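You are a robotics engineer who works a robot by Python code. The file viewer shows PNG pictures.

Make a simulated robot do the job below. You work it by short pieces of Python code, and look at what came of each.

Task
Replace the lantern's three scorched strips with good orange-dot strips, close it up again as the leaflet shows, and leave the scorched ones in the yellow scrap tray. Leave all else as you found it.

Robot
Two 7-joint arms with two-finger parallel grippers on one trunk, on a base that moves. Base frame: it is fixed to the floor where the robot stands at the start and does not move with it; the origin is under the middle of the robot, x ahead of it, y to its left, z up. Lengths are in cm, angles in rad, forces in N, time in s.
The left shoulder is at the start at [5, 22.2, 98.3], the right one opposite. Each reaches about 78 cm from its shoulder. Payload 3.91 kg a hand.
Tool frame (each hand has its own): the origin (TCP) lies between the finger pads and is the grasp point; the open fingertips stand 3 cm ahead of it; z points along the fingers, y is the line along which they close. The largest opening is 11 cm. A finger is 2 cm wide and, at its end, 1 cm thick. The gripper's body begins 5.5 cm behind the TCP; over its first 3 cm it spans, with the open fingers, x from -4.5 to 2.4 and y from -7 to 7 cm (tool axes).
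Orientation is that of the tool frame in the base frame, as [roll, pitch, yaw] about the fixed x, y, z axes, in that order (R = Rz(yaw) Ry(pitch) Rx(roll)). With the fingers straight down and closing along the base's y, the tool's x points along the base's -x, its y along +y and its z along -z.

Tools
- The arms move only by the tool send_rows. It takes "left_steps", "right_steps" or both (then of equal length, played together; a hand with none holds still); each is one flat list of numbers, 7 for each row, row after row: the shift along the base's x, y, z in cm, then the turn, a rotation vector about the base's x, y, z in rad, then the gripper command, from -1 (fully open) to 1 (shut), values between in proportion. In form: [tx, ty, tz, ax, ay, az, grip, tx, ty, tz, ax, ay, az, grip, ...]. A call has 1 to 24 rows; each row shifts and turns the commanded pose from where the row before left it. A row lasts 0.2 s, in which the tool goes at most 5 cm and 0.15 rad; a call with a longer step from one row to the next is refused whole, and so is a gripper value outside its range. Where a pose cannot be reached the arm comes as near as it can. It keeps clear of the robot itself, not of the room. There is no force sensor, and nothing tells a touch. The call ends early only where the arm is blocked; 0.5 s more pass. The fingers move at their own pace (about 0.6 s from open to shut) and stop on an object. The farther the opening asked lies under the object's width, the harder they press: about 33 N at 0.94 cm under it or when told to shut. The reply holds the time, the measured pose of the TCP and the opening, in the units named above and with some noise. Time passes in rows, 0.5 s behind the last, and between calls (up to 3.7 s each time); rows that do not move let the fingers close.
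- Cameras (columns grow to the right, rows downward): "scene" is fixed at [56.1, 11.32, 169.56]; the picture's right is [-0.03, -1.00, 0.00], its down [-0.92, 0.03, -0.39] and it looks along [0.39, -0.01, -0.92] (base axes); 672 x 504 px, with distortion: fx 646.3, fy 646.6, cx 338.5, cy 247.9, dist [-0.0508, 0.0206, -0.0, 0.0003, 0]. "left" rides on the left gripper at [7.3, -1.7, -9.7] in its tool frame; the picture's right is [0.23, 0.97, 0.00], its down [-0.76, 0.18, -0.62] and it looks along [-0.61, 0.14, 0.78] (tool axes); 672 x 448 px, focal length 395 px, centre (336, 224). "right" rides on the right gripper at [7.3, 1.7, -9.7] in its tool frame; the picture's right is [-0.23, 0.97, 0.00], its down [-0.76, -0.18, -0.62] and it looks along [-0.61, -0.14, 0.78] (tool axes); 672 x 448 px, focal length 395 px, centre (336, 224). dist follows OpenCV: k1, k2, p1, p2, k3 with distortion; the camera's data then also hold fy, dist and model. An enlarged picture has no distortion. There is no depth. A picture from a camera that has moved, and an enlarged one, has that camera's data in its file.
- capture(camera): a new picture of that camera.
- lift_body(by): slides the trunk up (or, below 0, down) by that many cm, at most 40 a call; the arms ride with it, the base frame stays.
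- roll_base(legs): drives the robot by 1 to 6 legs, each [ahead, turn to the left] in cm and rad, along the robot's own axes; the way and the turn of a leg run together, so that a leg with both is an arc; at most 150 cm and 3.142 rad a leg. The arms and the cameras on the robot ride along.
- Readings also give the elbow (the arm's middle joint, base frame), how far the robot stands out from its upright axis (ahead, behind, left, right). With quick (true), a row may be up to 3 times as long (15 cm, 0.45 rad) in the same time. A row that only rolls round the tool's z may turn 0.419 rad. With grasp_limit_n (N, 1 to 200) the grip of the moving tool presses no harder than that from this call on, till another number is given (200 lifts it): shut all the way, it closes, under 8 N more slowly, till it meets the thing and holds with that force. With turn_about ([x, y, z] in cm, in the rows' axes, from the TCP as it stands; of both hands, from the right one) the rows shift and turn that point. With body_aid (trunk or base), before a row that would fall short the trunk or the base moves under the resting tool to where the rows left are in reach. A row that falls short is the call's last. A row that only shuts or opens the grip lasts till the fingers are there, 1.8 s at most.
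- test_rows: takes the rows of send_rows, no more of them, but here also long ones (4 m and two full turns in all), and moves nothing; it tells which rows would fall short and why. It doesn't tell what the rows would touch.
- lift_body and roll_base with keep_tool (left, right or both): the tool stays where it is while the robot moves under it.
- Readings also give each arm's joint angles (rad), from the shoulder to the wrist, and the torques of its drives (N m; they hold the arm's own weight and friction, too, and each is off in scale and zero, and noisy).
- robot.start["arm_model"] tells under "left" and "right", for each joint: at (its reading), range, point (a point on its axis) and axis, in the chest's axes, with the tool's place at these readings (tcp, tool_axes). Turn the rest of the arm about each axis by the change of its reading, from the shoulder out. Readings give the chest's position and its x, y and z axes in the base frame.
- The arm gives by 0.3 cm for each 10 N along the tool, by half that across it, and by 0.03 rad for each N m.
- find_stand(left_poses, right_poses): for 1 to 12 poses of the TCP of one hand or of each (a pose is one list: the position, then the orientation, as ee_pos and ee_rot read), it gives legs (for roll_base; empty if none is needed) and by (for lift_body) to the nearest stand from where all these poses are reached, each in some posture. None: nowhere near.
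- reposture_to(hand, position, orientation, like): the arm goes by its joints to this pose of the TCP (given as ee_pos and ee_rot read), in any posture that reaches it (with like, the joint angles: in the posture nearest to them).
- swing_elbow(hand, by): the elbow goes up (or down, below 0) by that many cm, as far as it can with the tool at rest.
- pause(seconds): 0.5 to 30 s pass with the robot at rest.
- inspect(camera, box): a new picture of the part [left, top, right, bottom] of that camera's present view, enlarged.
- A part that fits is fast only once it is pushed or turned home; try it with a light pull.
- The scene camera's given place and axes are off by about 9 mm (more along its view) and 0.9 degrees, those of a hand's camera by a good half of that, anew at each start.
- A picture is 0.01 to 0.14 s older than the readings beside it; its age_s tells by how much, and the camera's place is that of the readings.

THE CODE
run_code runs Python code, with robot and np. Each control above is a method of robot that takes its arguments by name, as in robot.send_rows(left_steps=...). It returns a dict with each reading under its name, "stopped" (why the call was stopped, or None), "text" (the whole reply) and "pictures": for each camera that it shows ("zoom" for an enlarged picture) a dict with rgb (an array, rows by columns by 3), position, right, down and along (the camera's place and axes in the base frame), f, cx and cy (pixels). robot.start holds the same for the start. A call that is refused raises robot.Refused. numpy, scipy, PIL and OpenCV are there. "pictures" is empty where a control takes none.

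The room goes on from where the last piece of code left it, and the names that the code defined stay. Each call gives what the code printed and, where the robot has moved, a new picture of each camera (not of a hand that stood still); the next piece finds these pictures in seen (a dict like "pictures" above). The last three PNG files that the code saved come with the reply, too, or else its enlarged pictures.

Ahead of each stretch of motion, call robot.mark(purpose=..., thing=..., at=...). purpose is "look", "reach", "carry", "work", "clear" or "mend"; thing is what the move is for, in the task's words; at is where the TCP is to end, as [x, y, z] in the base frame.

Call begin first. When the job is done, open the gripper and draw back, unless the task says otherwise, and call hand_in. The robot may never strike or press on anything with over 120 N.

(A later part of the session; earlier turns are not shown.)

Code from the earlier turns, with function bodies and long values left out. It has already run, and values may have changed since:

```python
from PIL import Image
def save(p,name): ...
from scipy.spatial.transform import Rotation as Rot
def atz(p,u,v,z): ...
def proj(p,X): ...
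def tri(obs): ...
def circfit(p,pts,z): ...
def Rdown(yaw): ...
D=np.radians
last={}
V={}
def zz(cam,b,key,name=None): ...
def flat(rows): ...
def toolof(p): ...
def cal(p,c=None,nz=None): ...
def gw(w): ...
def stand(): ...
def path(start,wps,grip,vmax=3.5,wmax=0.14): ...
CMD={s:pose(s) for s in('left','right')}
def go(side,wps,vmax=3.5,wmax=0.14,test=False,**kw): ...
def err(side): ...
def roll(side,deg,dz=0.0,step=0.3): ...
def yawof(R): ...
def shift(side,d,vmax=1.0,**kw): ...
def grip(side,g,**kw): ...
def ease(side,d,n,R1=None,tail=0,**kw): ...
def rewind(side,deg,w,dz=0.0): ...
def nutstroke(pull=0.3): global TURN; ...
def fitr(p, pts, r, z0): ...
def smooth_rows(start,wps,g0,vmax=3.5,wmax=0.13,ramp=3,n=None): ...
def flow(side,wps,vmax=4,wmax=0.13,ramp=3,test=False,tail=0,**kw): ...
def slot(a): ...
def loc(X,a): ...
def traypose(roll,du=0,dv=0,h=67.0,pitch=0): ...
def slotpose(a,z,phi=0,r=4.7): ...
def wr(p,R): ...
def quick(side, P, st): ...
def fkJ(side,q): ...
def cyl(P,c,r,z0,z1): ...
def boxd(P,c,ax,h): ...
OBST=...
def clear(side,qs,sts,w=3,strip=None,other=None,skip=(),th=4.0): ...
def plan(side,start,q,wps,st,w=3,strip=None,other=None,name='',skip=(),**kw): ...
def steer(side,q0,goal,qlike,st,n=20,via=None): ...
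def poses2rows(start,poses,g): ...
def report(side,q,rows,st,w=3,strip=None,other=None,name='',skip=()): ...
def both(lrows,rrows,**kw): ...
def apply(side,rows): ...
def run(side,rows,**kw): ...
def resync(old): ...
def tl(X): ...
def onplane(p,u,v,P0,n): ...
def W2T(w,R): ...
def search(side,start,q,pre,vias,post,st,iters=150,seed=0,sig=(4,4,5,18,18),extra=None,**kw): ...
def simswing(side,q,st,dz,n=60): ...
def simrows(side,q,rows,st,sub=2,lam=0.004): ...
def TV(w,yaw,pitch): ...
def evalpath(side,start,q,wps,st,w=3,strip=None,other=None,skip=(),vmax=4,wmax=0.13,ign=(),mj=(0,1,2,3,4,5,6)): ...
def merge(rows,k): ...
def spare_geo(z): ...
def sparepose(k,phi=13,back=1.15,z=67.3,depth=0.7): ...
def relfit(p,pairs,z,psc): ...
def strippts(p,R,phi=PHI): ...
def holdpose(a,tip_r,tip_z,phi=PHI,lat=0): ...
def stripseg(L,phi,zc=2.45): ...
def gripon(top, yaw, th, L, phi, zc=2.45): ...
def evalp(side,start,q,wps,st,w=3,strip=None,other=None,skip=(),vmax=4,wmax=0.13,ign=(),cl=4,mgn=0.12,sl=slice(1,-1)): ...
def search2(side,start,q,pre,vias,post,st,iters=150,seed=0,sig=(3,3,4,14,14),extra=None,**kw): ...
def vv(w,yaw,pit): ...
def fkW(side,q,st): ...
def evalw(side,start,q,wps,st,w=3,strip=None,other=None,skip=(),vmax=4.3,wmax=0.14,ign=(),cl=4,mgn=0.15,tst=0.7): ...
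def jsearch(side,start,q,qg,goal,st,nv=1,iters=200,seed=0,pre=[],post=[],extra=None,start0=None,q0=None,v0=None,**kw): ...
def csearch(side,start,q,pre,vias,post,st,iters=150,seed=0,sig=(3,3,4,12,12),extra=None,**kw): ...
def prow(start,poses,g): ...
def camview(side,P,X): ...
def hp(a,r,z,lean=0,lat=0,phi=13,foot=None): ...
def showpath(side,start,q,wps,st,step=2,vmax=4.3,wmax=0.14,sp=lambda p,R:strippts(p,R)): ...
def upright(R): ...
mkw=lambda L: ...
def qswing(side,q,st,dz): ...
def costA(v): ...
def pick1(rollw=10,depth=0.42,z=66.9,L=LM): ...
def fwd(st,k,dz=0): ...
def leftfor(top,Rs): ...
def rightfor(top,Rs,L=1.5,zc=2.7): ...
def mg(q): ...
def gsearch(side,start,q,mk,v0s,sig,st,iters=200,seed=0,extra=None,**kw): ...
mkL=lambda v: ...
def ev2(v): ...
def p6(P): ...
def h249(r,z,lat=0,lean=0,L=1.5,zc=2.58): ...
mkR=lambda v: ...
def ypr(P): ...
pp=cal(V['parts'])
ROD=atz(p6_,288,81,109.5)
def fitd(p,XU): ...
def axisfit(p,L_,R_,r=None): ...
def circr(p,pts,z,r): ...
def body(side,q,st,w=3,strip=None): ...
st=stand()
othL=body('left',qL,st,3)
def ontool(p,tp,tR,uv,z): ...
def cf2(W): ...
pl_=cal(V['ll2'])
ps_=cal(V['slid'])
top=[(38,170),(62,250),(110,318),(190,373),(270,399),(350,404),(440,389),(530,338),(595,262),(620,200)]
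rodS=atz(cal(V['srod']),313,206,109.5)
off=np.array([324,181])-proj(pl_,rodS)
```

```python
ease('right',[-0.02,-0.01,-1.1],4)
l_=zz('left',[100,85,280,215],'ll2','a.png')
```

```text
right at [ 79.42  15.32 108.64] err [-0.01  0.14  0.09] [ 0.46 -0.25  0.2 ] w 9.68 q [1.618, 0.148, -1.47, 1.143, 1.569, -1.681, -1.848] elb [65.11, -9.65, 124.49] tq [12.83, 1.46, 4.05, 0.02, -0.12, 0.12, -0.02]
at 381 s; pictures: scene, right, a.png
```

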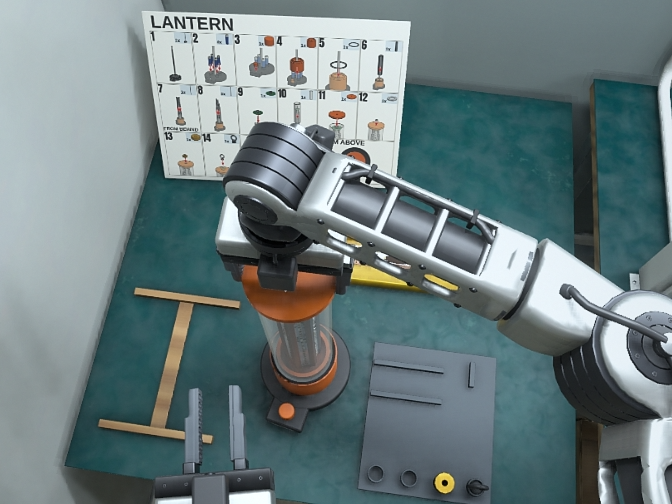

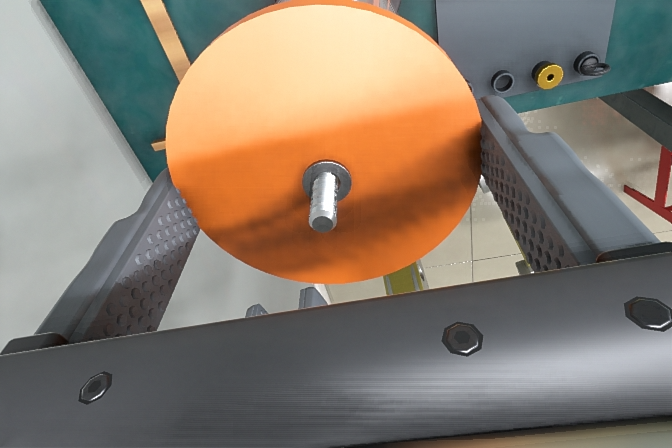

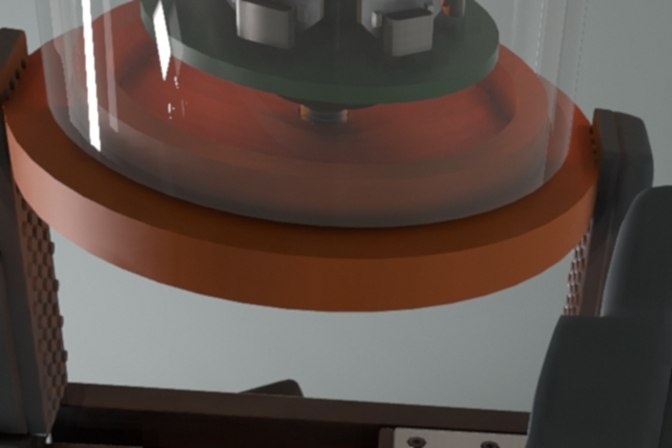

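```python
robot.mark(purpose='work',thing='lid (press home)',at=[79.4,15.3,108.2])
ease('right',[0,0,-0.52],3)
l_=zz('left',[100,85,280,215],'ll3','a.png');r_=zz('right',[285,150,370,260],'rl7','b.png')
```

```text
right at [ 79.33  15.14 108.37] err [-0.1  -0.04  0.34] [ 0.44 -0.02  0.14] w 9.68 q [1.611, 0.148, -1.47, 1.145, 1.566, -1.677, -1.848] elb [65.27, -9.7, 123.97] tq [11.14, 0.66, 3.35, 0.18, -0.24, 0.02, -0.06]
at 382 s; pictures: scene, right, left, a.png, b.png
```

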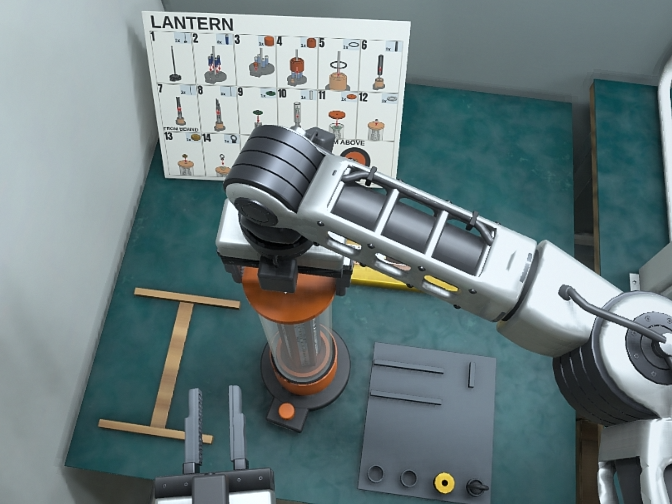

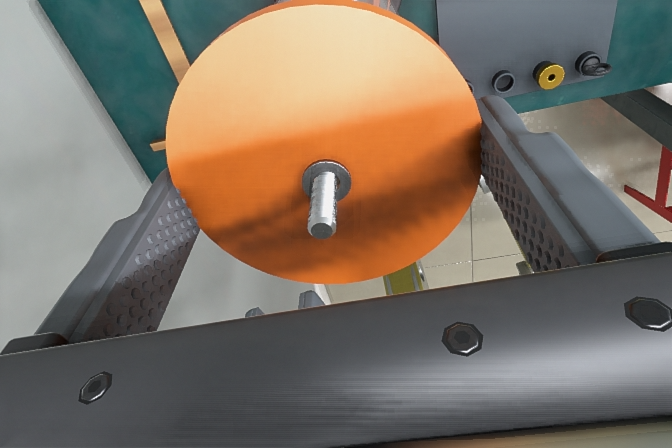

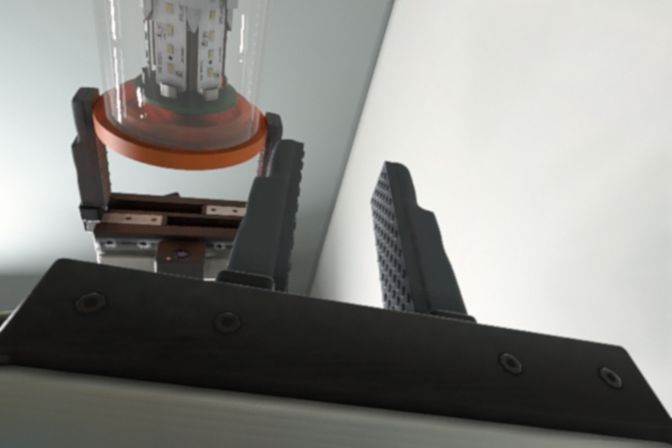

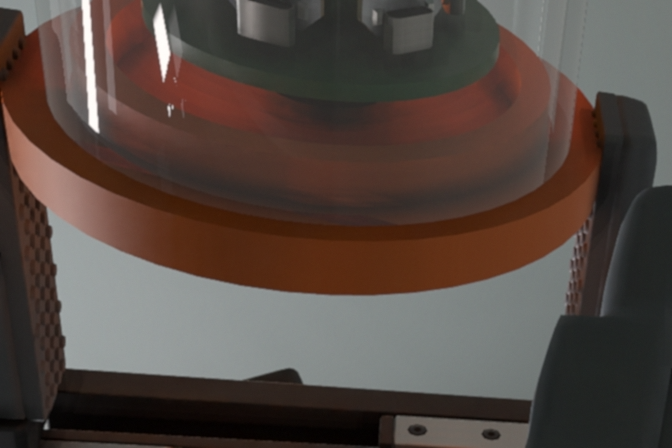

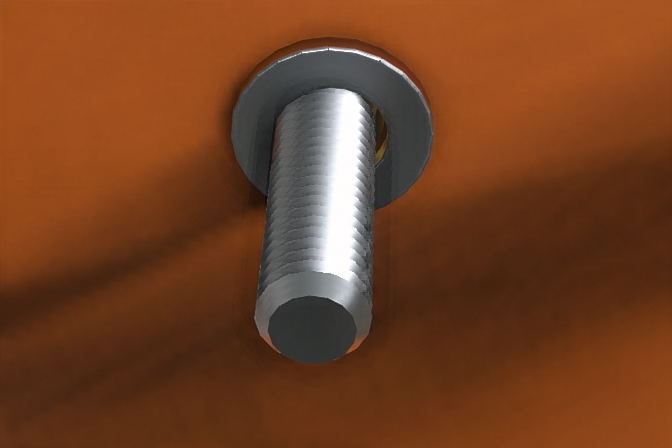

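```python
OBST['tube']=lambda P:np.where(P[:,2]<107,np.hypot(P[:,0]-79.4,P[:,1]-15.3)-5.0,np.hypot(np.maximum(0,np.hypot(P[:,0]-79.4,P[:,1]-15.3)-5.0),P[:,2]-107))
# flats of the nut from the scene picture
NV=np.array([atz(pp,*uv,68.92) for uv in [(386,371),(409,372),(429,385),(439,406),(437,430),(424,449),(404,458),(382,455),(364,441),(355,421),(357,398),(368,380)]]);c=NV.mean(0)
ang=np.degrees(np.arctan2(*(NV-c)[:,[1,0]].T));print(c,np.linalg.norm(NV-c,axis=1).mean(),(np.degrees(np.angle(np.exp(1j*D(ang*12)).mean()))/12)%30)
robot.mark(purpose='clear',thing='lid',at=[79.4,15.3,114])
PR=CMD['right'];qR=np.array(last['right_joint angles'])
preN=(np.array([60.6,-4.9,75.8]),Rdown(D(20)))
wN=[(PR[0]+[0,0,5.8],PR[1],-1),(np.array([72,3,112.]),Rdown(D(-2)),gw(4.0)),(np.array([63,-4,92.]),Rdown(D(14))),preN]
_,qn,_=plan('right',PR,qR,wN,st,w=11,other=othL)
rows=[[0,0,0.15,0,0,0,-1]]+smooth_rows((PR[0]+[0,0,0.15],PR[1]),wN,-1,4,0.13);t=robot.test_rows(right_steps=flat(rows))['text'];print(len(rows),t)
```

```text
[60.58454269 -4.84121368 68.92      ] 1.4806854586119604 6.31807774888021
 right 21 rows; end q [ 0.94  0.82 -1.81  1.88  0.89 -1.08 -2.09] elb [ 55. -29. 109.] miss 0.0 margin 0.22 j 6 row 5 dq 0.2
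    {('tube', 'fing'): (1.4, 0), ('core', 'fing'): (3.8, 4)}
20 every row is in reach
at 382 s; pictures: scene
```

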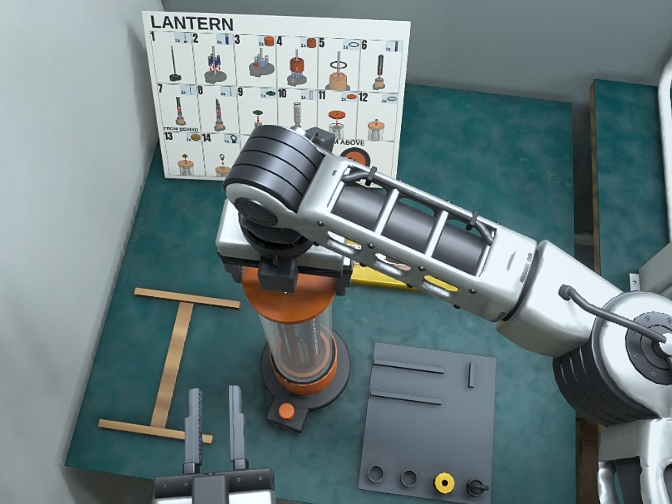

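```python
preN=(np.array([60.6,-4.9,75.8]),Rdown(D(51)))
wN=[(PR[0]+[0,0,5.9],PR[1],-1),(np.array([72,3,112.]),Rdown(D(5)),gw(4.2)),(np.array([63,-4,92.]),Rdown(D(36))),preN]
_,qn,_=plan('right',PR,qR,wN,st,w=11,other=othL)
grip('right',-1)
rows=smooth_rows(PR,wN,-1,4,0.13);t=robot.test_rows(right_steps=flat(rows))['text'];print(len(rows),t);assert 'every row' in t
robot.mark(purpose='reach',thing='brass nut',at=[60.6,-4.9,70.7])
run('right',rows)
r_=zz('right',[255,55,405,175],'rn','a.png');s=zz('scene',[238,225,342,325],'slid2','b.png');l_=zz('left',[100,85,280,215],'ll4','c.png')
```

```text
right 21 rows; end q [ 0.96  0.82 -1.83  1.87  0.89 -1.08 -2.63] elb [ 55. -29. 110.] miss 0.0 margin 0.22 j 6 row 5 dq 0.2
    {('tube', 'fing'): (1.4, 0)}
right at [ 79.49  15.17 108.06] err [ 0.06 -0.01  0.03] [ 0.31 -0.11  0.32] w 11.0 q [1.609, 0.147, -1.471, 1.14, 1.564, -1.674, -1.852] elb [65.24, -9.67, 124.2] tq [11.98, 1.29, 3.78, 0.63, -0.15, 0.11, 0.05]
19 every row is in reach
right at [60.56 -4.75 75.9 ] err [-0.04  0.15  0.1 ] [0.58 0.53 0.11] w 4.17 q [0.976, 0.82, -1.843, 1.873, 0.908, -1.066, -2.625] elb [55.89, -29.05, 109.89] tq [6.91, 3.23, 3.05, 3.21, -0.11, 0.07, 0.03]
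at 386 s; pictures: scene, right, left, a.png, b.png, c.png
```

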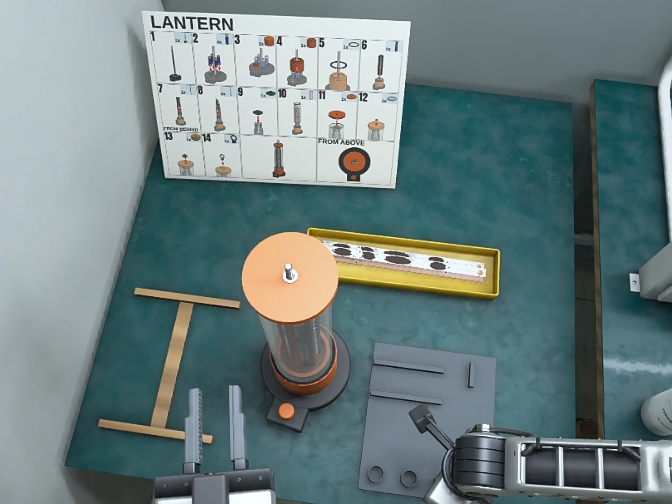

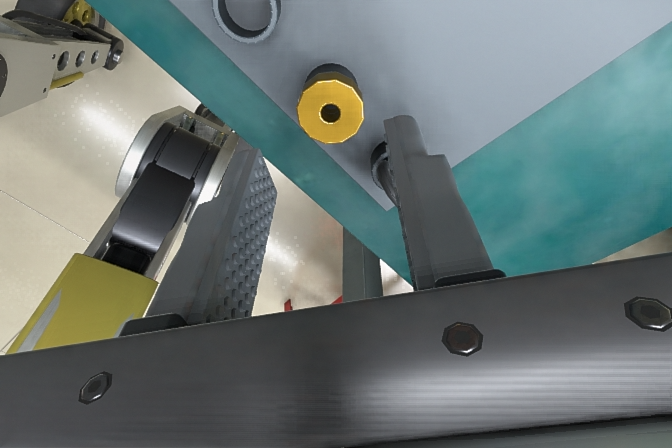

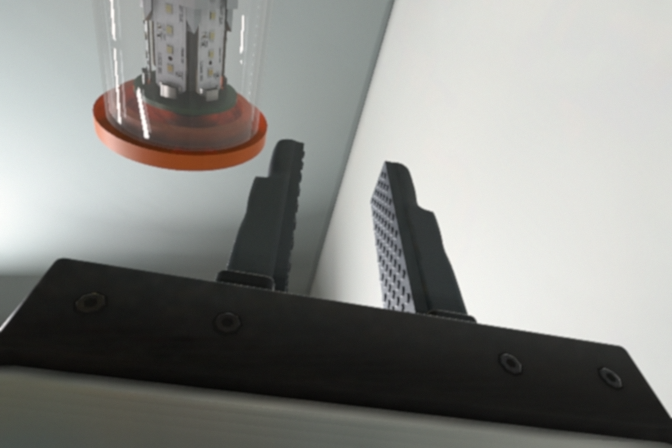

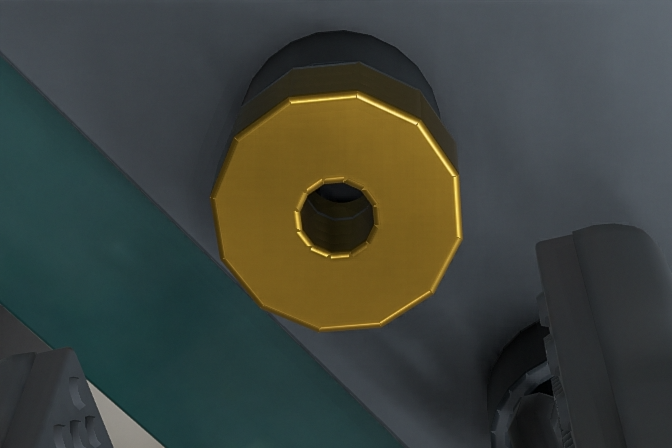

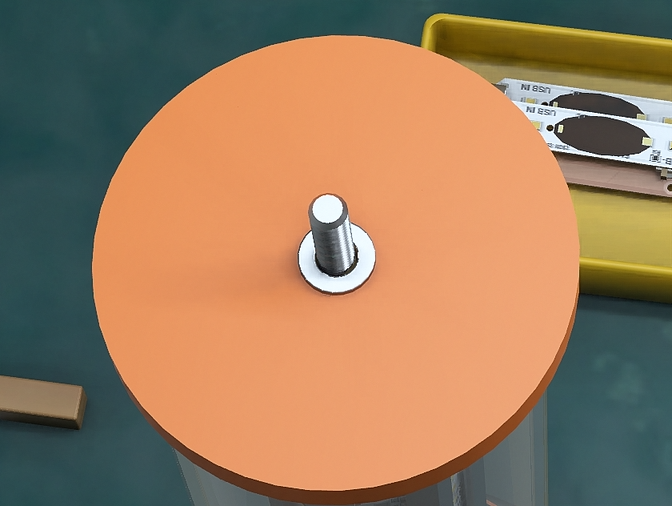

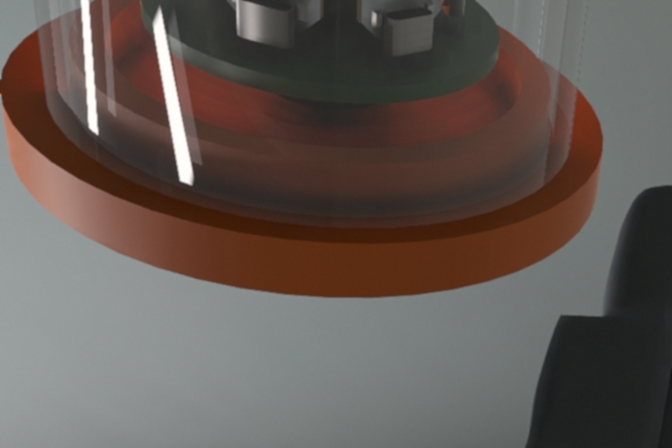

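```python
pr_=cal(V['rn']);tp,tR=toolof(V['rn'])
X,er=tri([(pr_,336,218),(pp,397,413)]);print(X,er,tp,(X-tp).round(2))
NV=np.array([atz(pr_,*uv,X[2]) for uv in [(291,98),(357,93),(419,122),(459,175),(463,238),(435,292),(382,326),(320,331),(260,305),(220,255),(213,197),(235,138)]]);c=NV.mean(0)
ang=np.degrees(np.arctan2(*(NV-c)[:,[1,0]].T));print(c,np.linalg.norm(NV-c,axis=1).mean(),(np.degrees(np.angle(np.exp(1j*D(ang*12)).mean()))/12)%30)
CMD['right']=(CMD['right'][0]+[0,0.1,0.1],CMD['right'][1]@Rot.from_rotvec([D(0.55),0,0]).as_matrix())
dv=np.r_[c[:2]-tp[:2],X[2]+1.78-tp[2]];print(dv)
ease('right',dv,6,R1=Rdown(D(51)))
grip('right',1,grasp_limit_n=40)
r_=zz('right',[255,115,405,235],'rn2','a.png');pr_=cal(r_);tp,tR=toolof(r_);print(proj(pr_,tp+tR@[0,0,1.78]))
```

```text
[60.58690297 -4.77602811 69.04779177] [0.08, 0.08] [60.69816731 -4.68175686 76.17954628] [-0.11 -0.09 -7.13]
[60.59796507 -4.71130228 69.04779177] 1.463960470590114 28.081971488745776
[-0.10020224 -0.02954542 -5.35175451]
right at [60.57 -4.8  70.4 ] err [ 0.07  0.03 -0.15] [ 0.01  0.11 -0.01] w 4.17 q [0.881, 0.731, -1.866, 1.688, 0.848, -0.962, -2.634] elb [55.12, -27.05, 107.2] tq [6.66, 3.24, 2.72, 2.82, -0.05, 0.08, -0.02]
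right at [60.56 -4.8  70.39] err [ 0.06  0.03 -0.16] [ 0.01  0.11 -0.01] w 2.68 q [0.881, 0.731, -1.866, 1.688, 0.848, -0.962, -2.634] elb [55.36, -27.27, 106.98] tq [6.99, 3.25, 2.7, 2.66, -0.09, 0.09, -0.02]
[321.47772401 234.11939988]
at 389 s; pictures: scene, right, left, a.png
```

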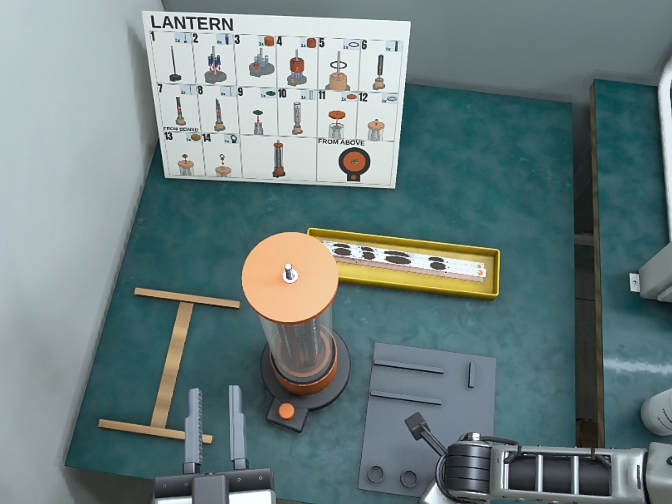

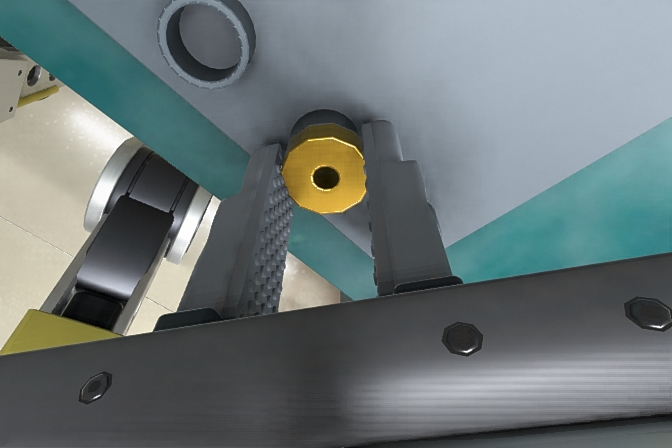

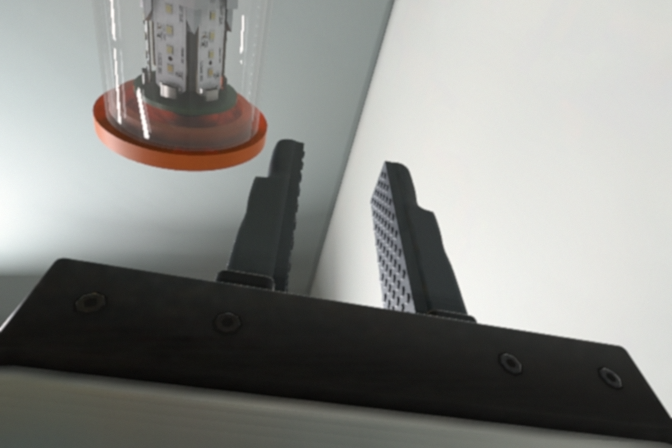

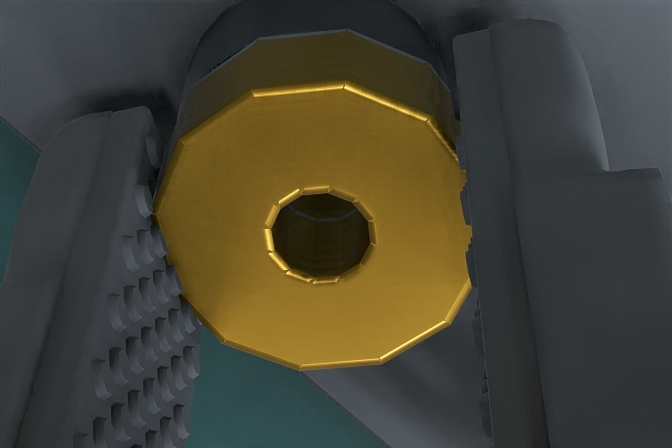

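```python
PR=CMD['right'];qR=np.array(last['right_joint angles']);RN=Rdown(D(42))
hvN=(np.array([79.45,15.22,113.9]),RN)
wc=[(PR[0]+[0.2,0.2,10],PR[1]),(np.array([67,-1,102.]),Rdown(D(46))),(np.array([73.5,7,114.3]),RN),hvN]
_,q_,_=plan('right',PR,qR,wc,st,w=2.8,other=othL,vmax=3.8,wmax=0.1)
rows=smooth_rows(PR,wc,1,3.8,0.1);t=robot.test_rows(right_steps=flat(rows))['text'];print(len(rows),t);assert 'every row' in t
robot.mark(purpose='carry',thing='brass nut onto the rod',at=[79.4,15.3,110.7])
run('right',rows)
r_=zz('right',[255,60,405,225],'rn3','a.png');l_=zz('left',[130,150,250,250],'ln','b.png')
```

```text
right 19 rows; end q [ 1.72  0.12 -1.45  1.07  1.64 -1.76 -2.78] elb [ 65.  -9. 127.] miss 0.0 margin 0.22 j 6 row 14 dq 0.19
    {('core', 'fing'): (3.9, 18)}
19 every row is in reach
right at [ 79.48  15.03 113.81] err [ 0.03 -0.19 -0.09] [0.07 0.14 0.17] w 2.71 q [1.714, 0.122, -1.433, 1.079, 1.625, -1.773, -2.782] elb [65.07, -9.6, 127.09] tq [12.64, 1.44, 3.57, 0.12, -0.06, 0.13, 0.01]
at 393 s; pictures: scene, right, left, a.png, b.png
```

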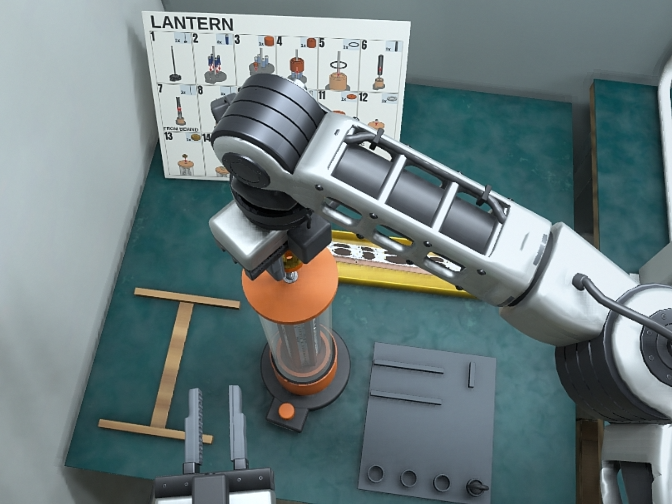

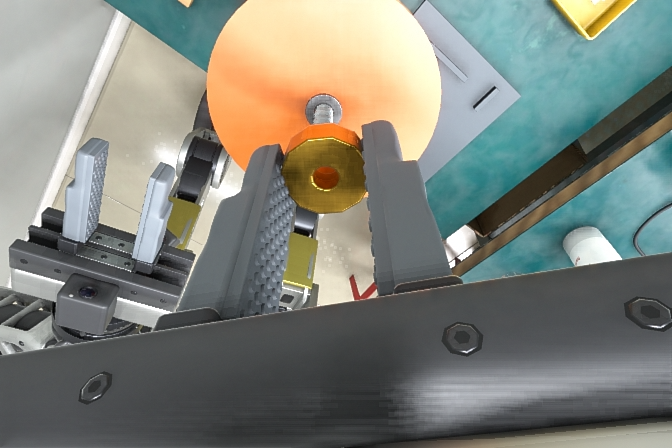

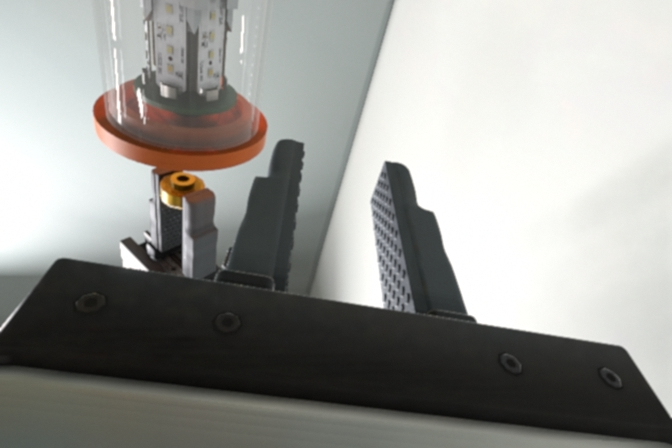

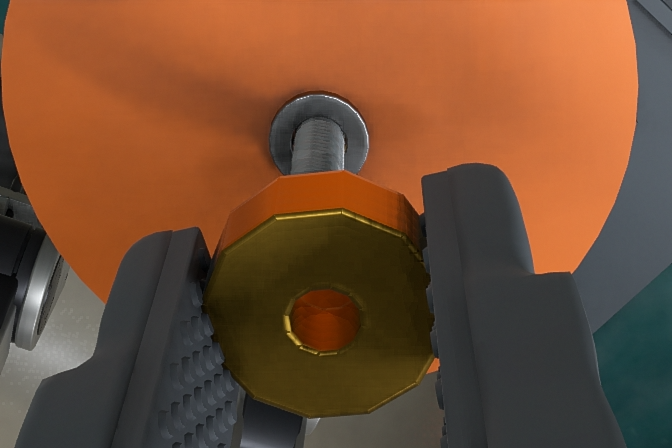

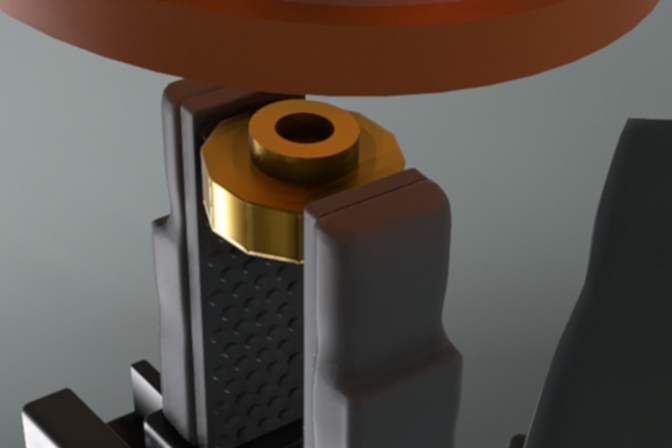

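```python
s=zz('scene',[270,245,312,290],'sn','a.png')
p2=cal(V['slid2']);pr_=cal(V['rn3']);tp,tR=toolof(V['rn3'])
W_,er=tri([(pr_,319.5,141),(p2,337,257)]);print('washer',W_,er,atz(p2,337,257,107.08),atz(pr_,319.5,141,107.08))
rodS=atz(p2,328,209,109.5);print('rod',rodS)
print('lid scene',circfit(p2,[(92,265),(340,35),(579,265),(335,490),(160,105),(510,100),(165,428),(505,425)],106.92),'lid right',circfit(cal({**seen['right'],'cam':'right'}),[(207,85),(441,90),(222,30),(420,25),(228,152),(428,143)],106.92))
nutT=ontool(pr_,tp,tR,(324,321),1.78);print(nutT,'nut bottom',(tp+tR@np.r_[nutT[:2],3.2]).round(2))
pl_=cal(V['ln']);print(proj(pl_,rodS+[0,0,1.2])+off*[448/100/ (448/130),448/100/(448/130)],proj(pl_,rodS+[0.2,0,1.2])-proj(pl_,rodS+[0,0,1.2]),proj(pl_,rodS+[0,0.2,1.2])-proj(pl_,rodS+[0,0,1.2]),proj(pl_,rodS+[0,0,1.4])-proj(pl_,rodS+[0,0,1.2]))
```

```text
washer [ 79.38135147  15.37377985 107.04804697] [0.09, 0.09] [ 79.39570799  15.28635394 107.08      ] [ 79.37065826  15.46558481 107.08      ]
rod [ 79.48639128  15.31177119 109.5       ]
lid scene (array([79.49, 15.32,  4.98]), np.float64(0.05)) lid right (array([79.42, 15.49,  4.94]), np.float64(0.0))
[-0.01442992 -0.02162197  1.78      ] nut bottom [ 79.42  15.25 110.85]
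[319.20181691 123.0182863 ] [ 3.2821994  -6.93899257] [13.47309238  2.31030759] [-0.10105389 10.74918587]
at 393 s; pictures: a.png
```

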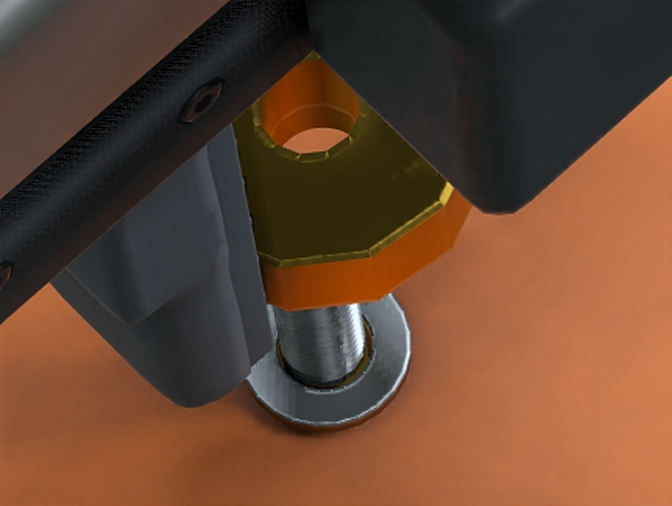

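```python
print(atz(cal(V['sn']),306,107,112.2)-rodS)
ease('right',[0.03,0.22,-0.9],3)
s=zz('scene',[270,245,312,290],'sn','a.png');r_=zz('right',[255,60,405,225],'rn3','b.png');l_=zz('left',[130,150,250,250],'ln','c.png')
```

```text
[ 0.14185922 -0.17410947  2.7       ]
right at [ 79.5   15.51 113.  ] err [0.02 0.07 0.  ] [-0.01  0.07  0.17] w 2.71 q [1.696, 0.117, -1.438, 1.079, 1.614, -1.759, -2.779] elb [64.96, -8.71, 126.8] tq [12.31, 0.95, 3.71, 0.71, -0.1, 0.11, -0.05]
at 394 s; pictures: scene, right, a.png, b.png, c.png
```

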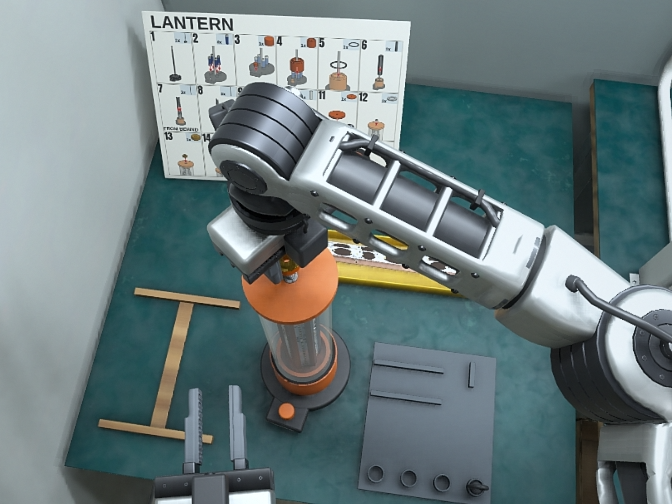

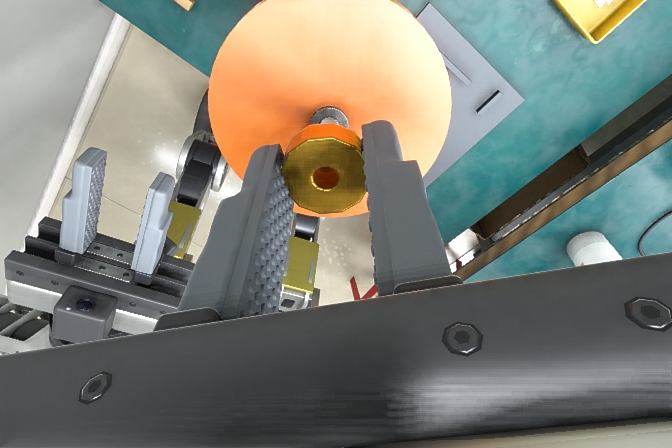

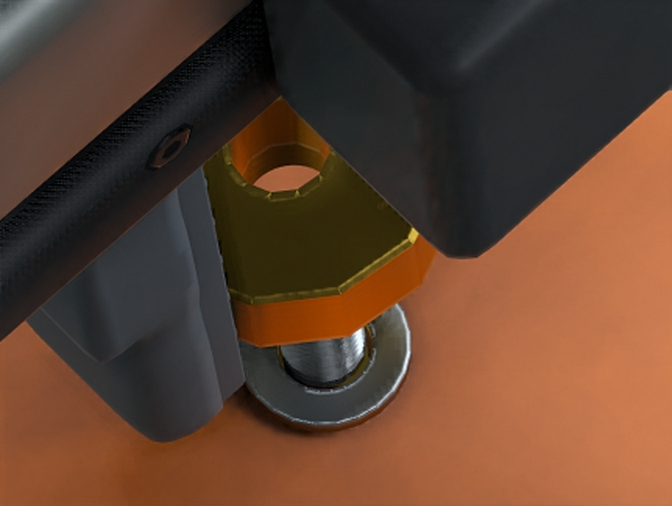

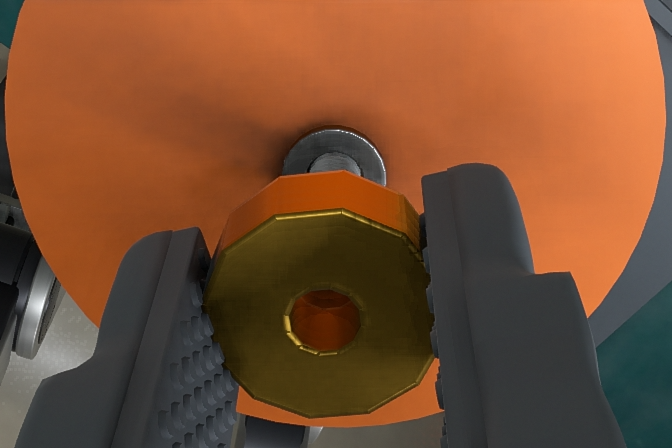

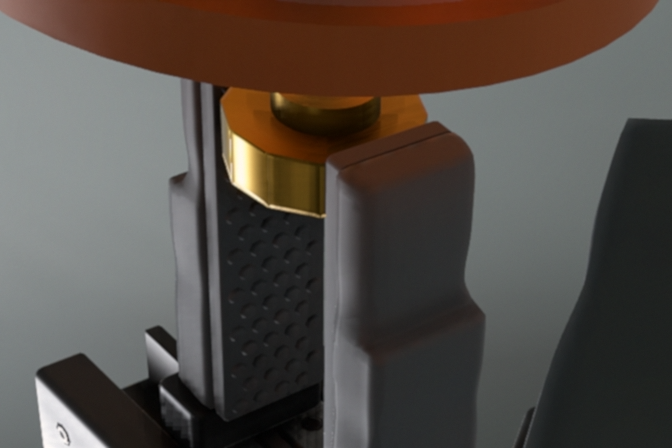

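```python
import inspect
for k in ['sn','rn3']:
    p=V[k];print(k,p['cam'],p['f'],p['cx'],p['cy'],p['rgb'].shape)
print([k for k in V.keys()][-20:])
pl=zz('left',[130,110,250,190],'ln4','ln4.png')
print(pl['f'],pl['cx'],pl['cy'])
u,v=proj(seen['scene'] if 'scene' in seen else V['sn'],ROD);print(u,v)
```

```text
sn scene 7258.0 869.6 32.7 (506, 672, 3)
rn3 right 1072.5 352.3 445.3 (448, 672, 3)
['scol2', 'rl', 'rl2', 'rl3', 'rl4', 'rl5', 'srod', 'll', 'll2', 'rl6', 'slid', 'll3', 'rl7', 'rn', 'slid2', 'll4', 'rn2', 'rn3', 'ln', 'sn']
2212.1 1153.6 638.4
290.6844672205505 268.32218736306714
at 394 s; pictures: ln4.png
```

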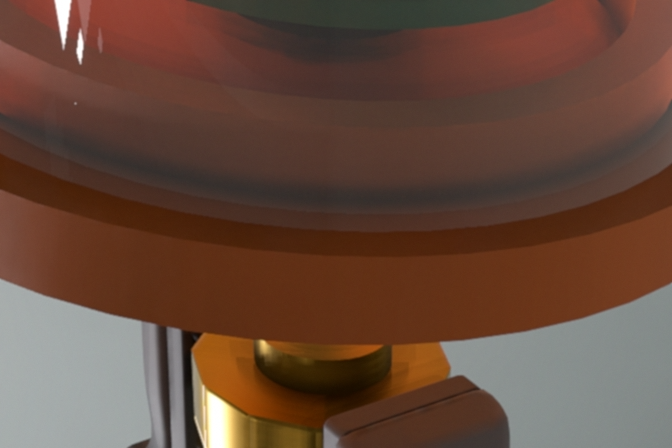

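```python
import cv2
def draw(p,pts,name,scale=1):
    im=np.ascontiguousarray(np.asarray(p['rgb']).astype('uint8')).copy()
    for (u,v),c in pts:
        cv2.drawMarker(im,(int(round(u)),int(round(v))),c,cv2.MARKER_CROSS,14,1)
    Image.fromarray(im).save(name)
print(ROD, rodS if 'rodS' in globals() else None)
for k in ['sn','srod','slid2']:
    p=V[k];print(k,p['f'],p['cx'],p['cy'],proj(cal(p),ROD))
save(V['sn'],'a.png');save(V['rn3'],'b.png');save(V['ln'],'c.png')
```

```text
[ 79.50196188  15.31681894 109.5       ] [ 79.48639128  15.31177119 109.5       ]
sn 7258.0 869.6 32.7 [305.66166985 238.58966376]
srod 8165.3 948.9 -26.4 [314.46549364 205.22729009]
slid2 3263.4 581.3 115.7 [327.73753836 208.27375705]
at 394 s; pictures: a.png, b.png, c.png
```

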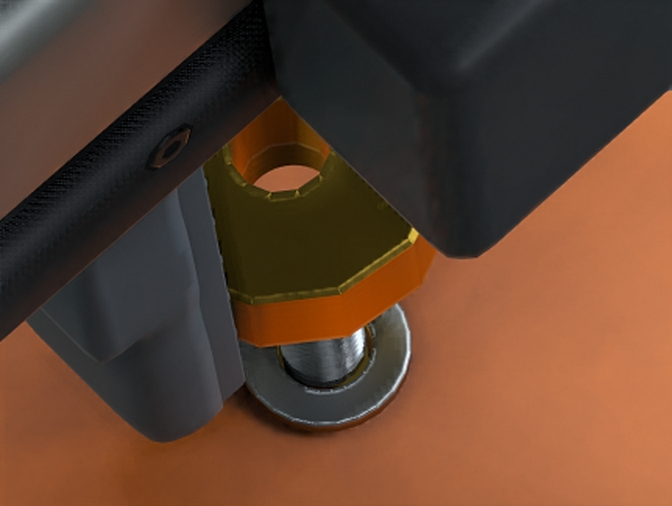

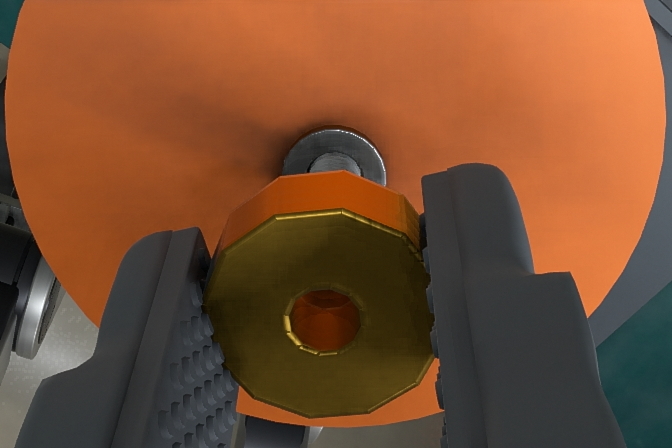

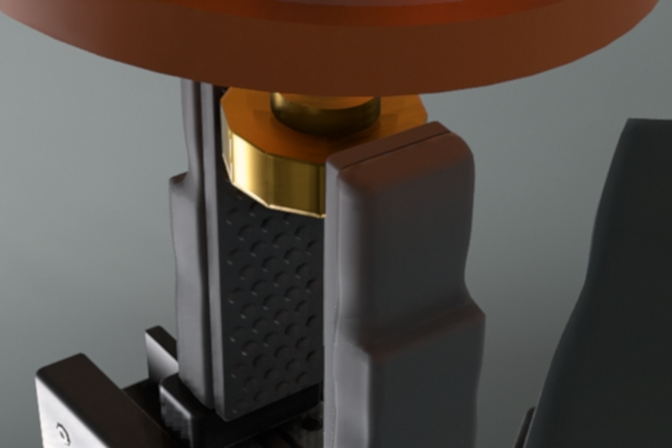

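```python
p=cal(V['sn'])
for z in [111.1,111.22,111.35]:
    print(z,atz(p,278.5,146,z))
print('washer',atz(p,326,362,107.08))
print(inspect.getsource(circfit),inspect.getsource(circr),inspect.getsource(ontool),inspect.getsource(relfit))
p=cal(V['rn3']);t,R=toolof(V['rn3']);print(t,R)
for z in [107.08]:
    X=atz(p,335,175,z);print(X,R.T@(X-t))
```

```text
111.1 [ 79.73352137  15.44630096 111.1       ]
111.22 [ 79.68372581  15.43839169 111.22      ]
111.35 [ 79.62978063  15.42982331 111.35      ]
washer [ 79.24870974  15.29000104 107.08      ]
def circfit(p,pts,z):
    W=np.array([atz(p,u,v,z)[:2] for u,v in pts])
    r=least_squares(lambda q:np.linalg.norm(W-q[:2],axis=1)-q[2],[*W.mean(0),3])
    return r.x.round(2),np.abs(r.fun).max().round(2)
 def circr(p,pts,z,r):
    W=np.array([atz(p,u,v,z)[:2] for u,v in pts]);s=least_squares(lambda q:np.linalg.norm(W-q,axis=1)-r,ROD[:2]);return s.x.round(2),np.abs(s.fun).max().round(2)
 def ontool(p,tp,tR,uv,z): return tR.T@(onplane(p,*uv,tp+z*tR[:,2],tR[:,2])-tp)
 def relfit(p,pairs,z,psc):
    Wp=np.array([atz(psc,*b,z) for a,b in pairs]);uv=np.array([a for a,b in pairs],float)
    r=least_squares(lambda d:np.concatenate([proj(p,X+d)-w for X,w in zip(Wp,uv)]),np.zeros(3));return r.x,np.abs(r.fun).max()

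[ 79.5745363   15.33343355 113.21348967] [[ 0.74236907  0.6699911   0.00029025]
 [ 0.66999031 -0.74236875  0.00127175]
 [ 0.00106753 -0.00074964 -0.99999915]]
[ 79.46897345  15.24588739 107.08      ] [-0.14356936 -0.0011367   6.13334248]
at 394 s; pictures: none, as the robot has not moved
```

```python
robot.mark(purpose="carry",thing="brass nut",at=[79.39,15.34,110.8])
p,R=CMD['right']
rows=[[-0.05,-0.05,-0.03,0,0,0,1],[-0.04,-0.05,-0.07,0,0,0,1],[0,0,-0.15,0,0,0,1],[0,0,-0.2,0,0,0,1],[0,0,-0.2,0,0,0,1],[0,0,-0.2,0,0,0,1],[0,0,-0.1,0,0,0,1]]
r=run('right',rows)
zz('scene',[265,235,325,280],'sn2','a.png');zz('right',[210,60,460,225],'rn4','b.png');zz('left',[130,140,250,220],'ln5','c.png')
print(toolof(V['rn4'])[0])
```

```text
right at [ 79.52  15.26 112.06] err [ 0.13 -0.08  0.01] [-0.01  0.07  0.17] w 2.71 q [1.679, 0.126, -1.443, 1.1, 1.604, -1.744, -2.77] elb [65.08, -9.09, 125.98] tq [12.41, 1.44, 3.81, 0.2, -0.09, 0.11, -0.01]
[ 79.38830515  15.35807499 112.20647195]
at 395 s; pictures: scene, right, a.png, b.png, c.png
```

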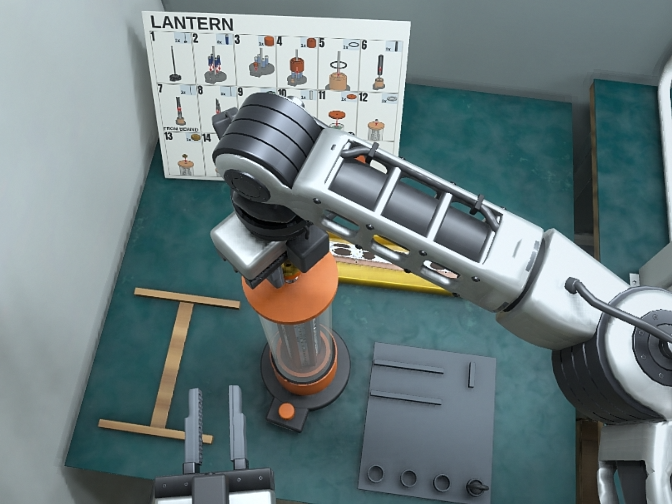

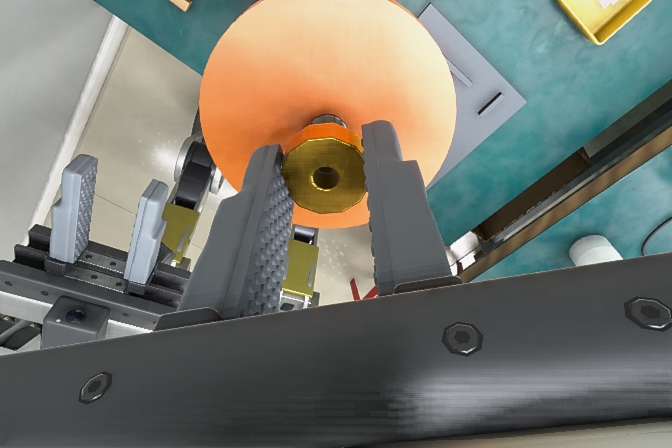

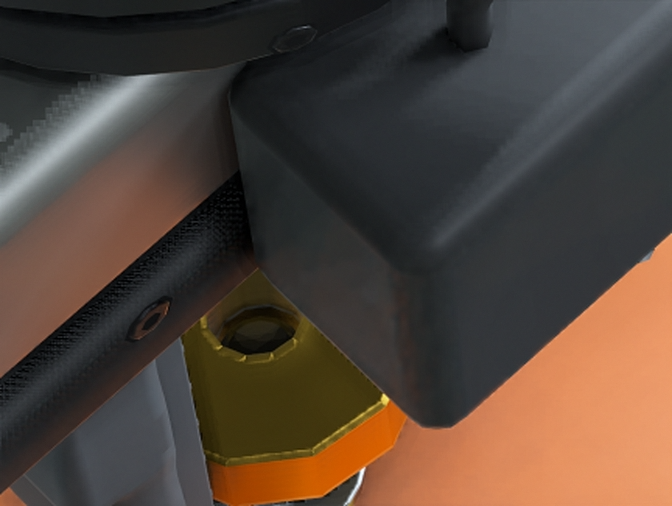

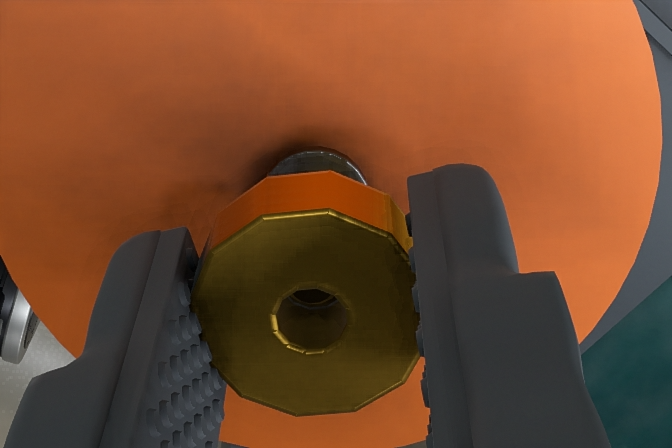

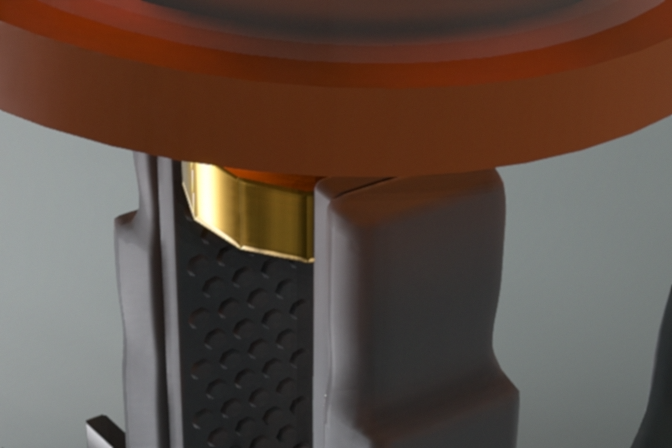

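```python
r=ease('right',[0,0,-1.15],5)
zz('right',[210,60,460,225],'rn5','b.png')
print(toolof(V['rn5'])[0])
```

```text
right at [ 79.39  15.35 110.81] err [ 0.    0.01 -0.09] [-0.01  0.07  0.17] w 2.71 q [1.672, 0.133, -1.475, 1.114, 1.613, -1.712, -2.763] elb [64.89, -9.33, 125.8] tq [12.47, 1.11, 3.92, 0.31, -0.07, 0.07, 0.02]
[ 79.42212558  15.33360066 111.05809764]
at 397 s; pictures: scene, right, b.png
```

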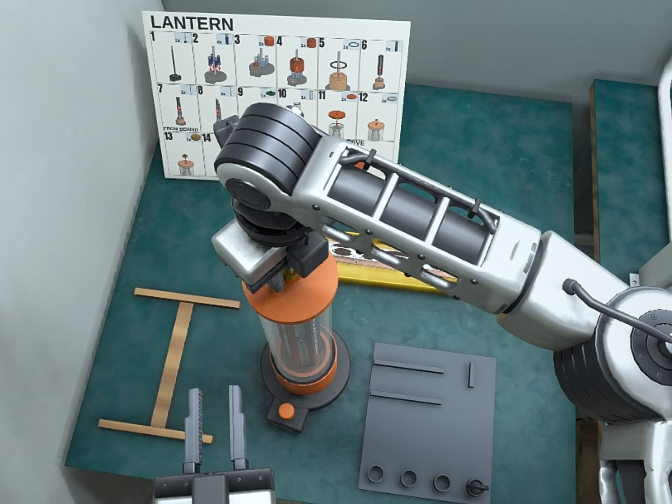

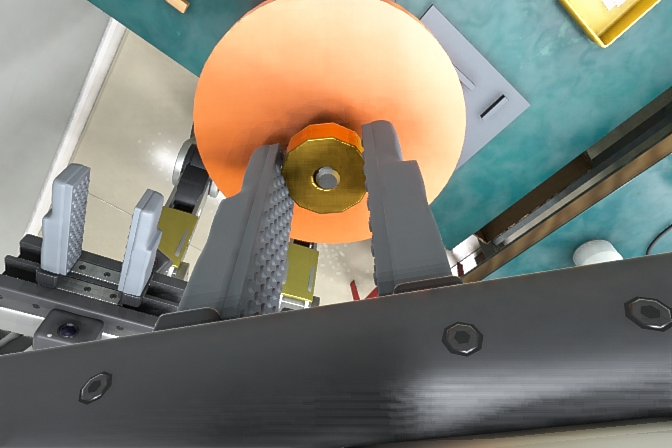

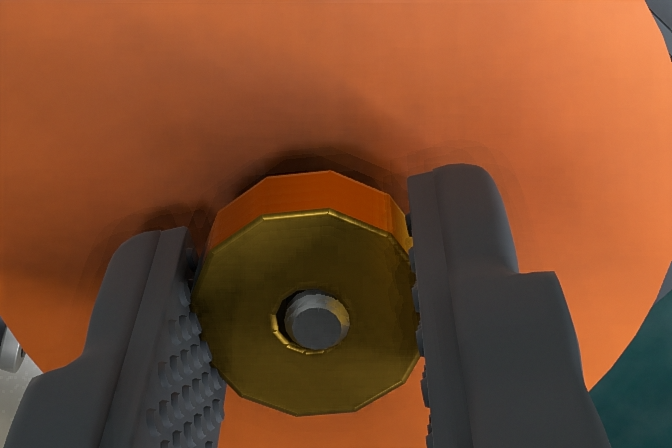

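```python
p=cal(V['rn5']);t,R=toolof(V['rn5'])
for z in [1.2,1.4,1.6,1.78]:
    print(z,ontool(p,t,R,(319.5,327),z).round(3),ontool(p,t,R,(311,320),z).round(3))
pz=zz('right',[295,150,355,205],'rn6','b.png')
print([k for k in V if k.startswith('rn') or 'nut' in k])
```

```text
1.2 [0.219 0.159 1.2  ] [0.333 0.088 1.2  ]
1.4 [0.097 0.124 1.4  ] [0.213 0.051 1.4  ]
1.6 [-0.025  0.089  1.6  ] [0.093 0.015 1.6  ]
1.78 [-0.135  0.058  1.78 ] [-0.015 -0.018  1.78 ]
['rn', 'rn2', 'rn3', 'rn4', 'rn5', 'rn6']
at 397 s; pictures: b.png
```

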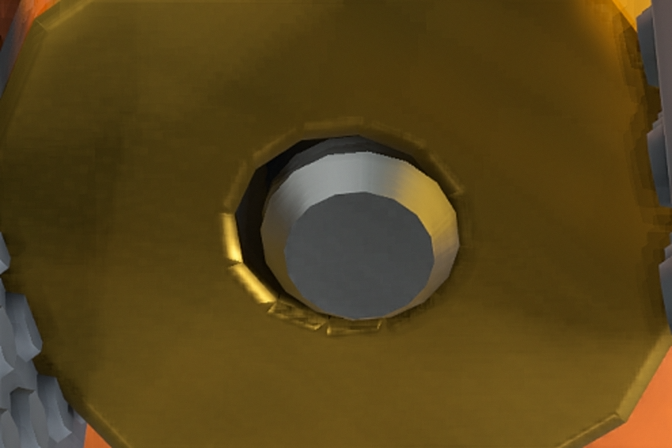

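```python
robot.mark(purpose="work",thing="brass nut",at=[79.44,15.28,110.4])
r=run('right',[[0.05,-0.06,-0.1,0,0,0,1],[0,0,-0.2,0,0,0,1],[0,0,-0.15,0,0,0,1],[0,0,-0.05,0,0,0,1]])
pz=zz('right',[295,150,355,205],'rn7','b.png')
print(toolof(V['rn7'])[0])
```

```text
right at [ 79.35  15.33 110.59] err [-0.09  0.05  0.19] [0.15 0.06 0.17] w 2.71 q [1.665, 0.136, -1.475, 1.117, 1.609, -1.707, -2.763] elb [64.88, -9.4, 125.57] tq [10.66, 0.32, 2.78, 0.06, -0.07, 0.04, -0.02]
[ 79.32964739  15.31824798 110.78453485]
at 398 s; pictures: scene, left, b.png
```

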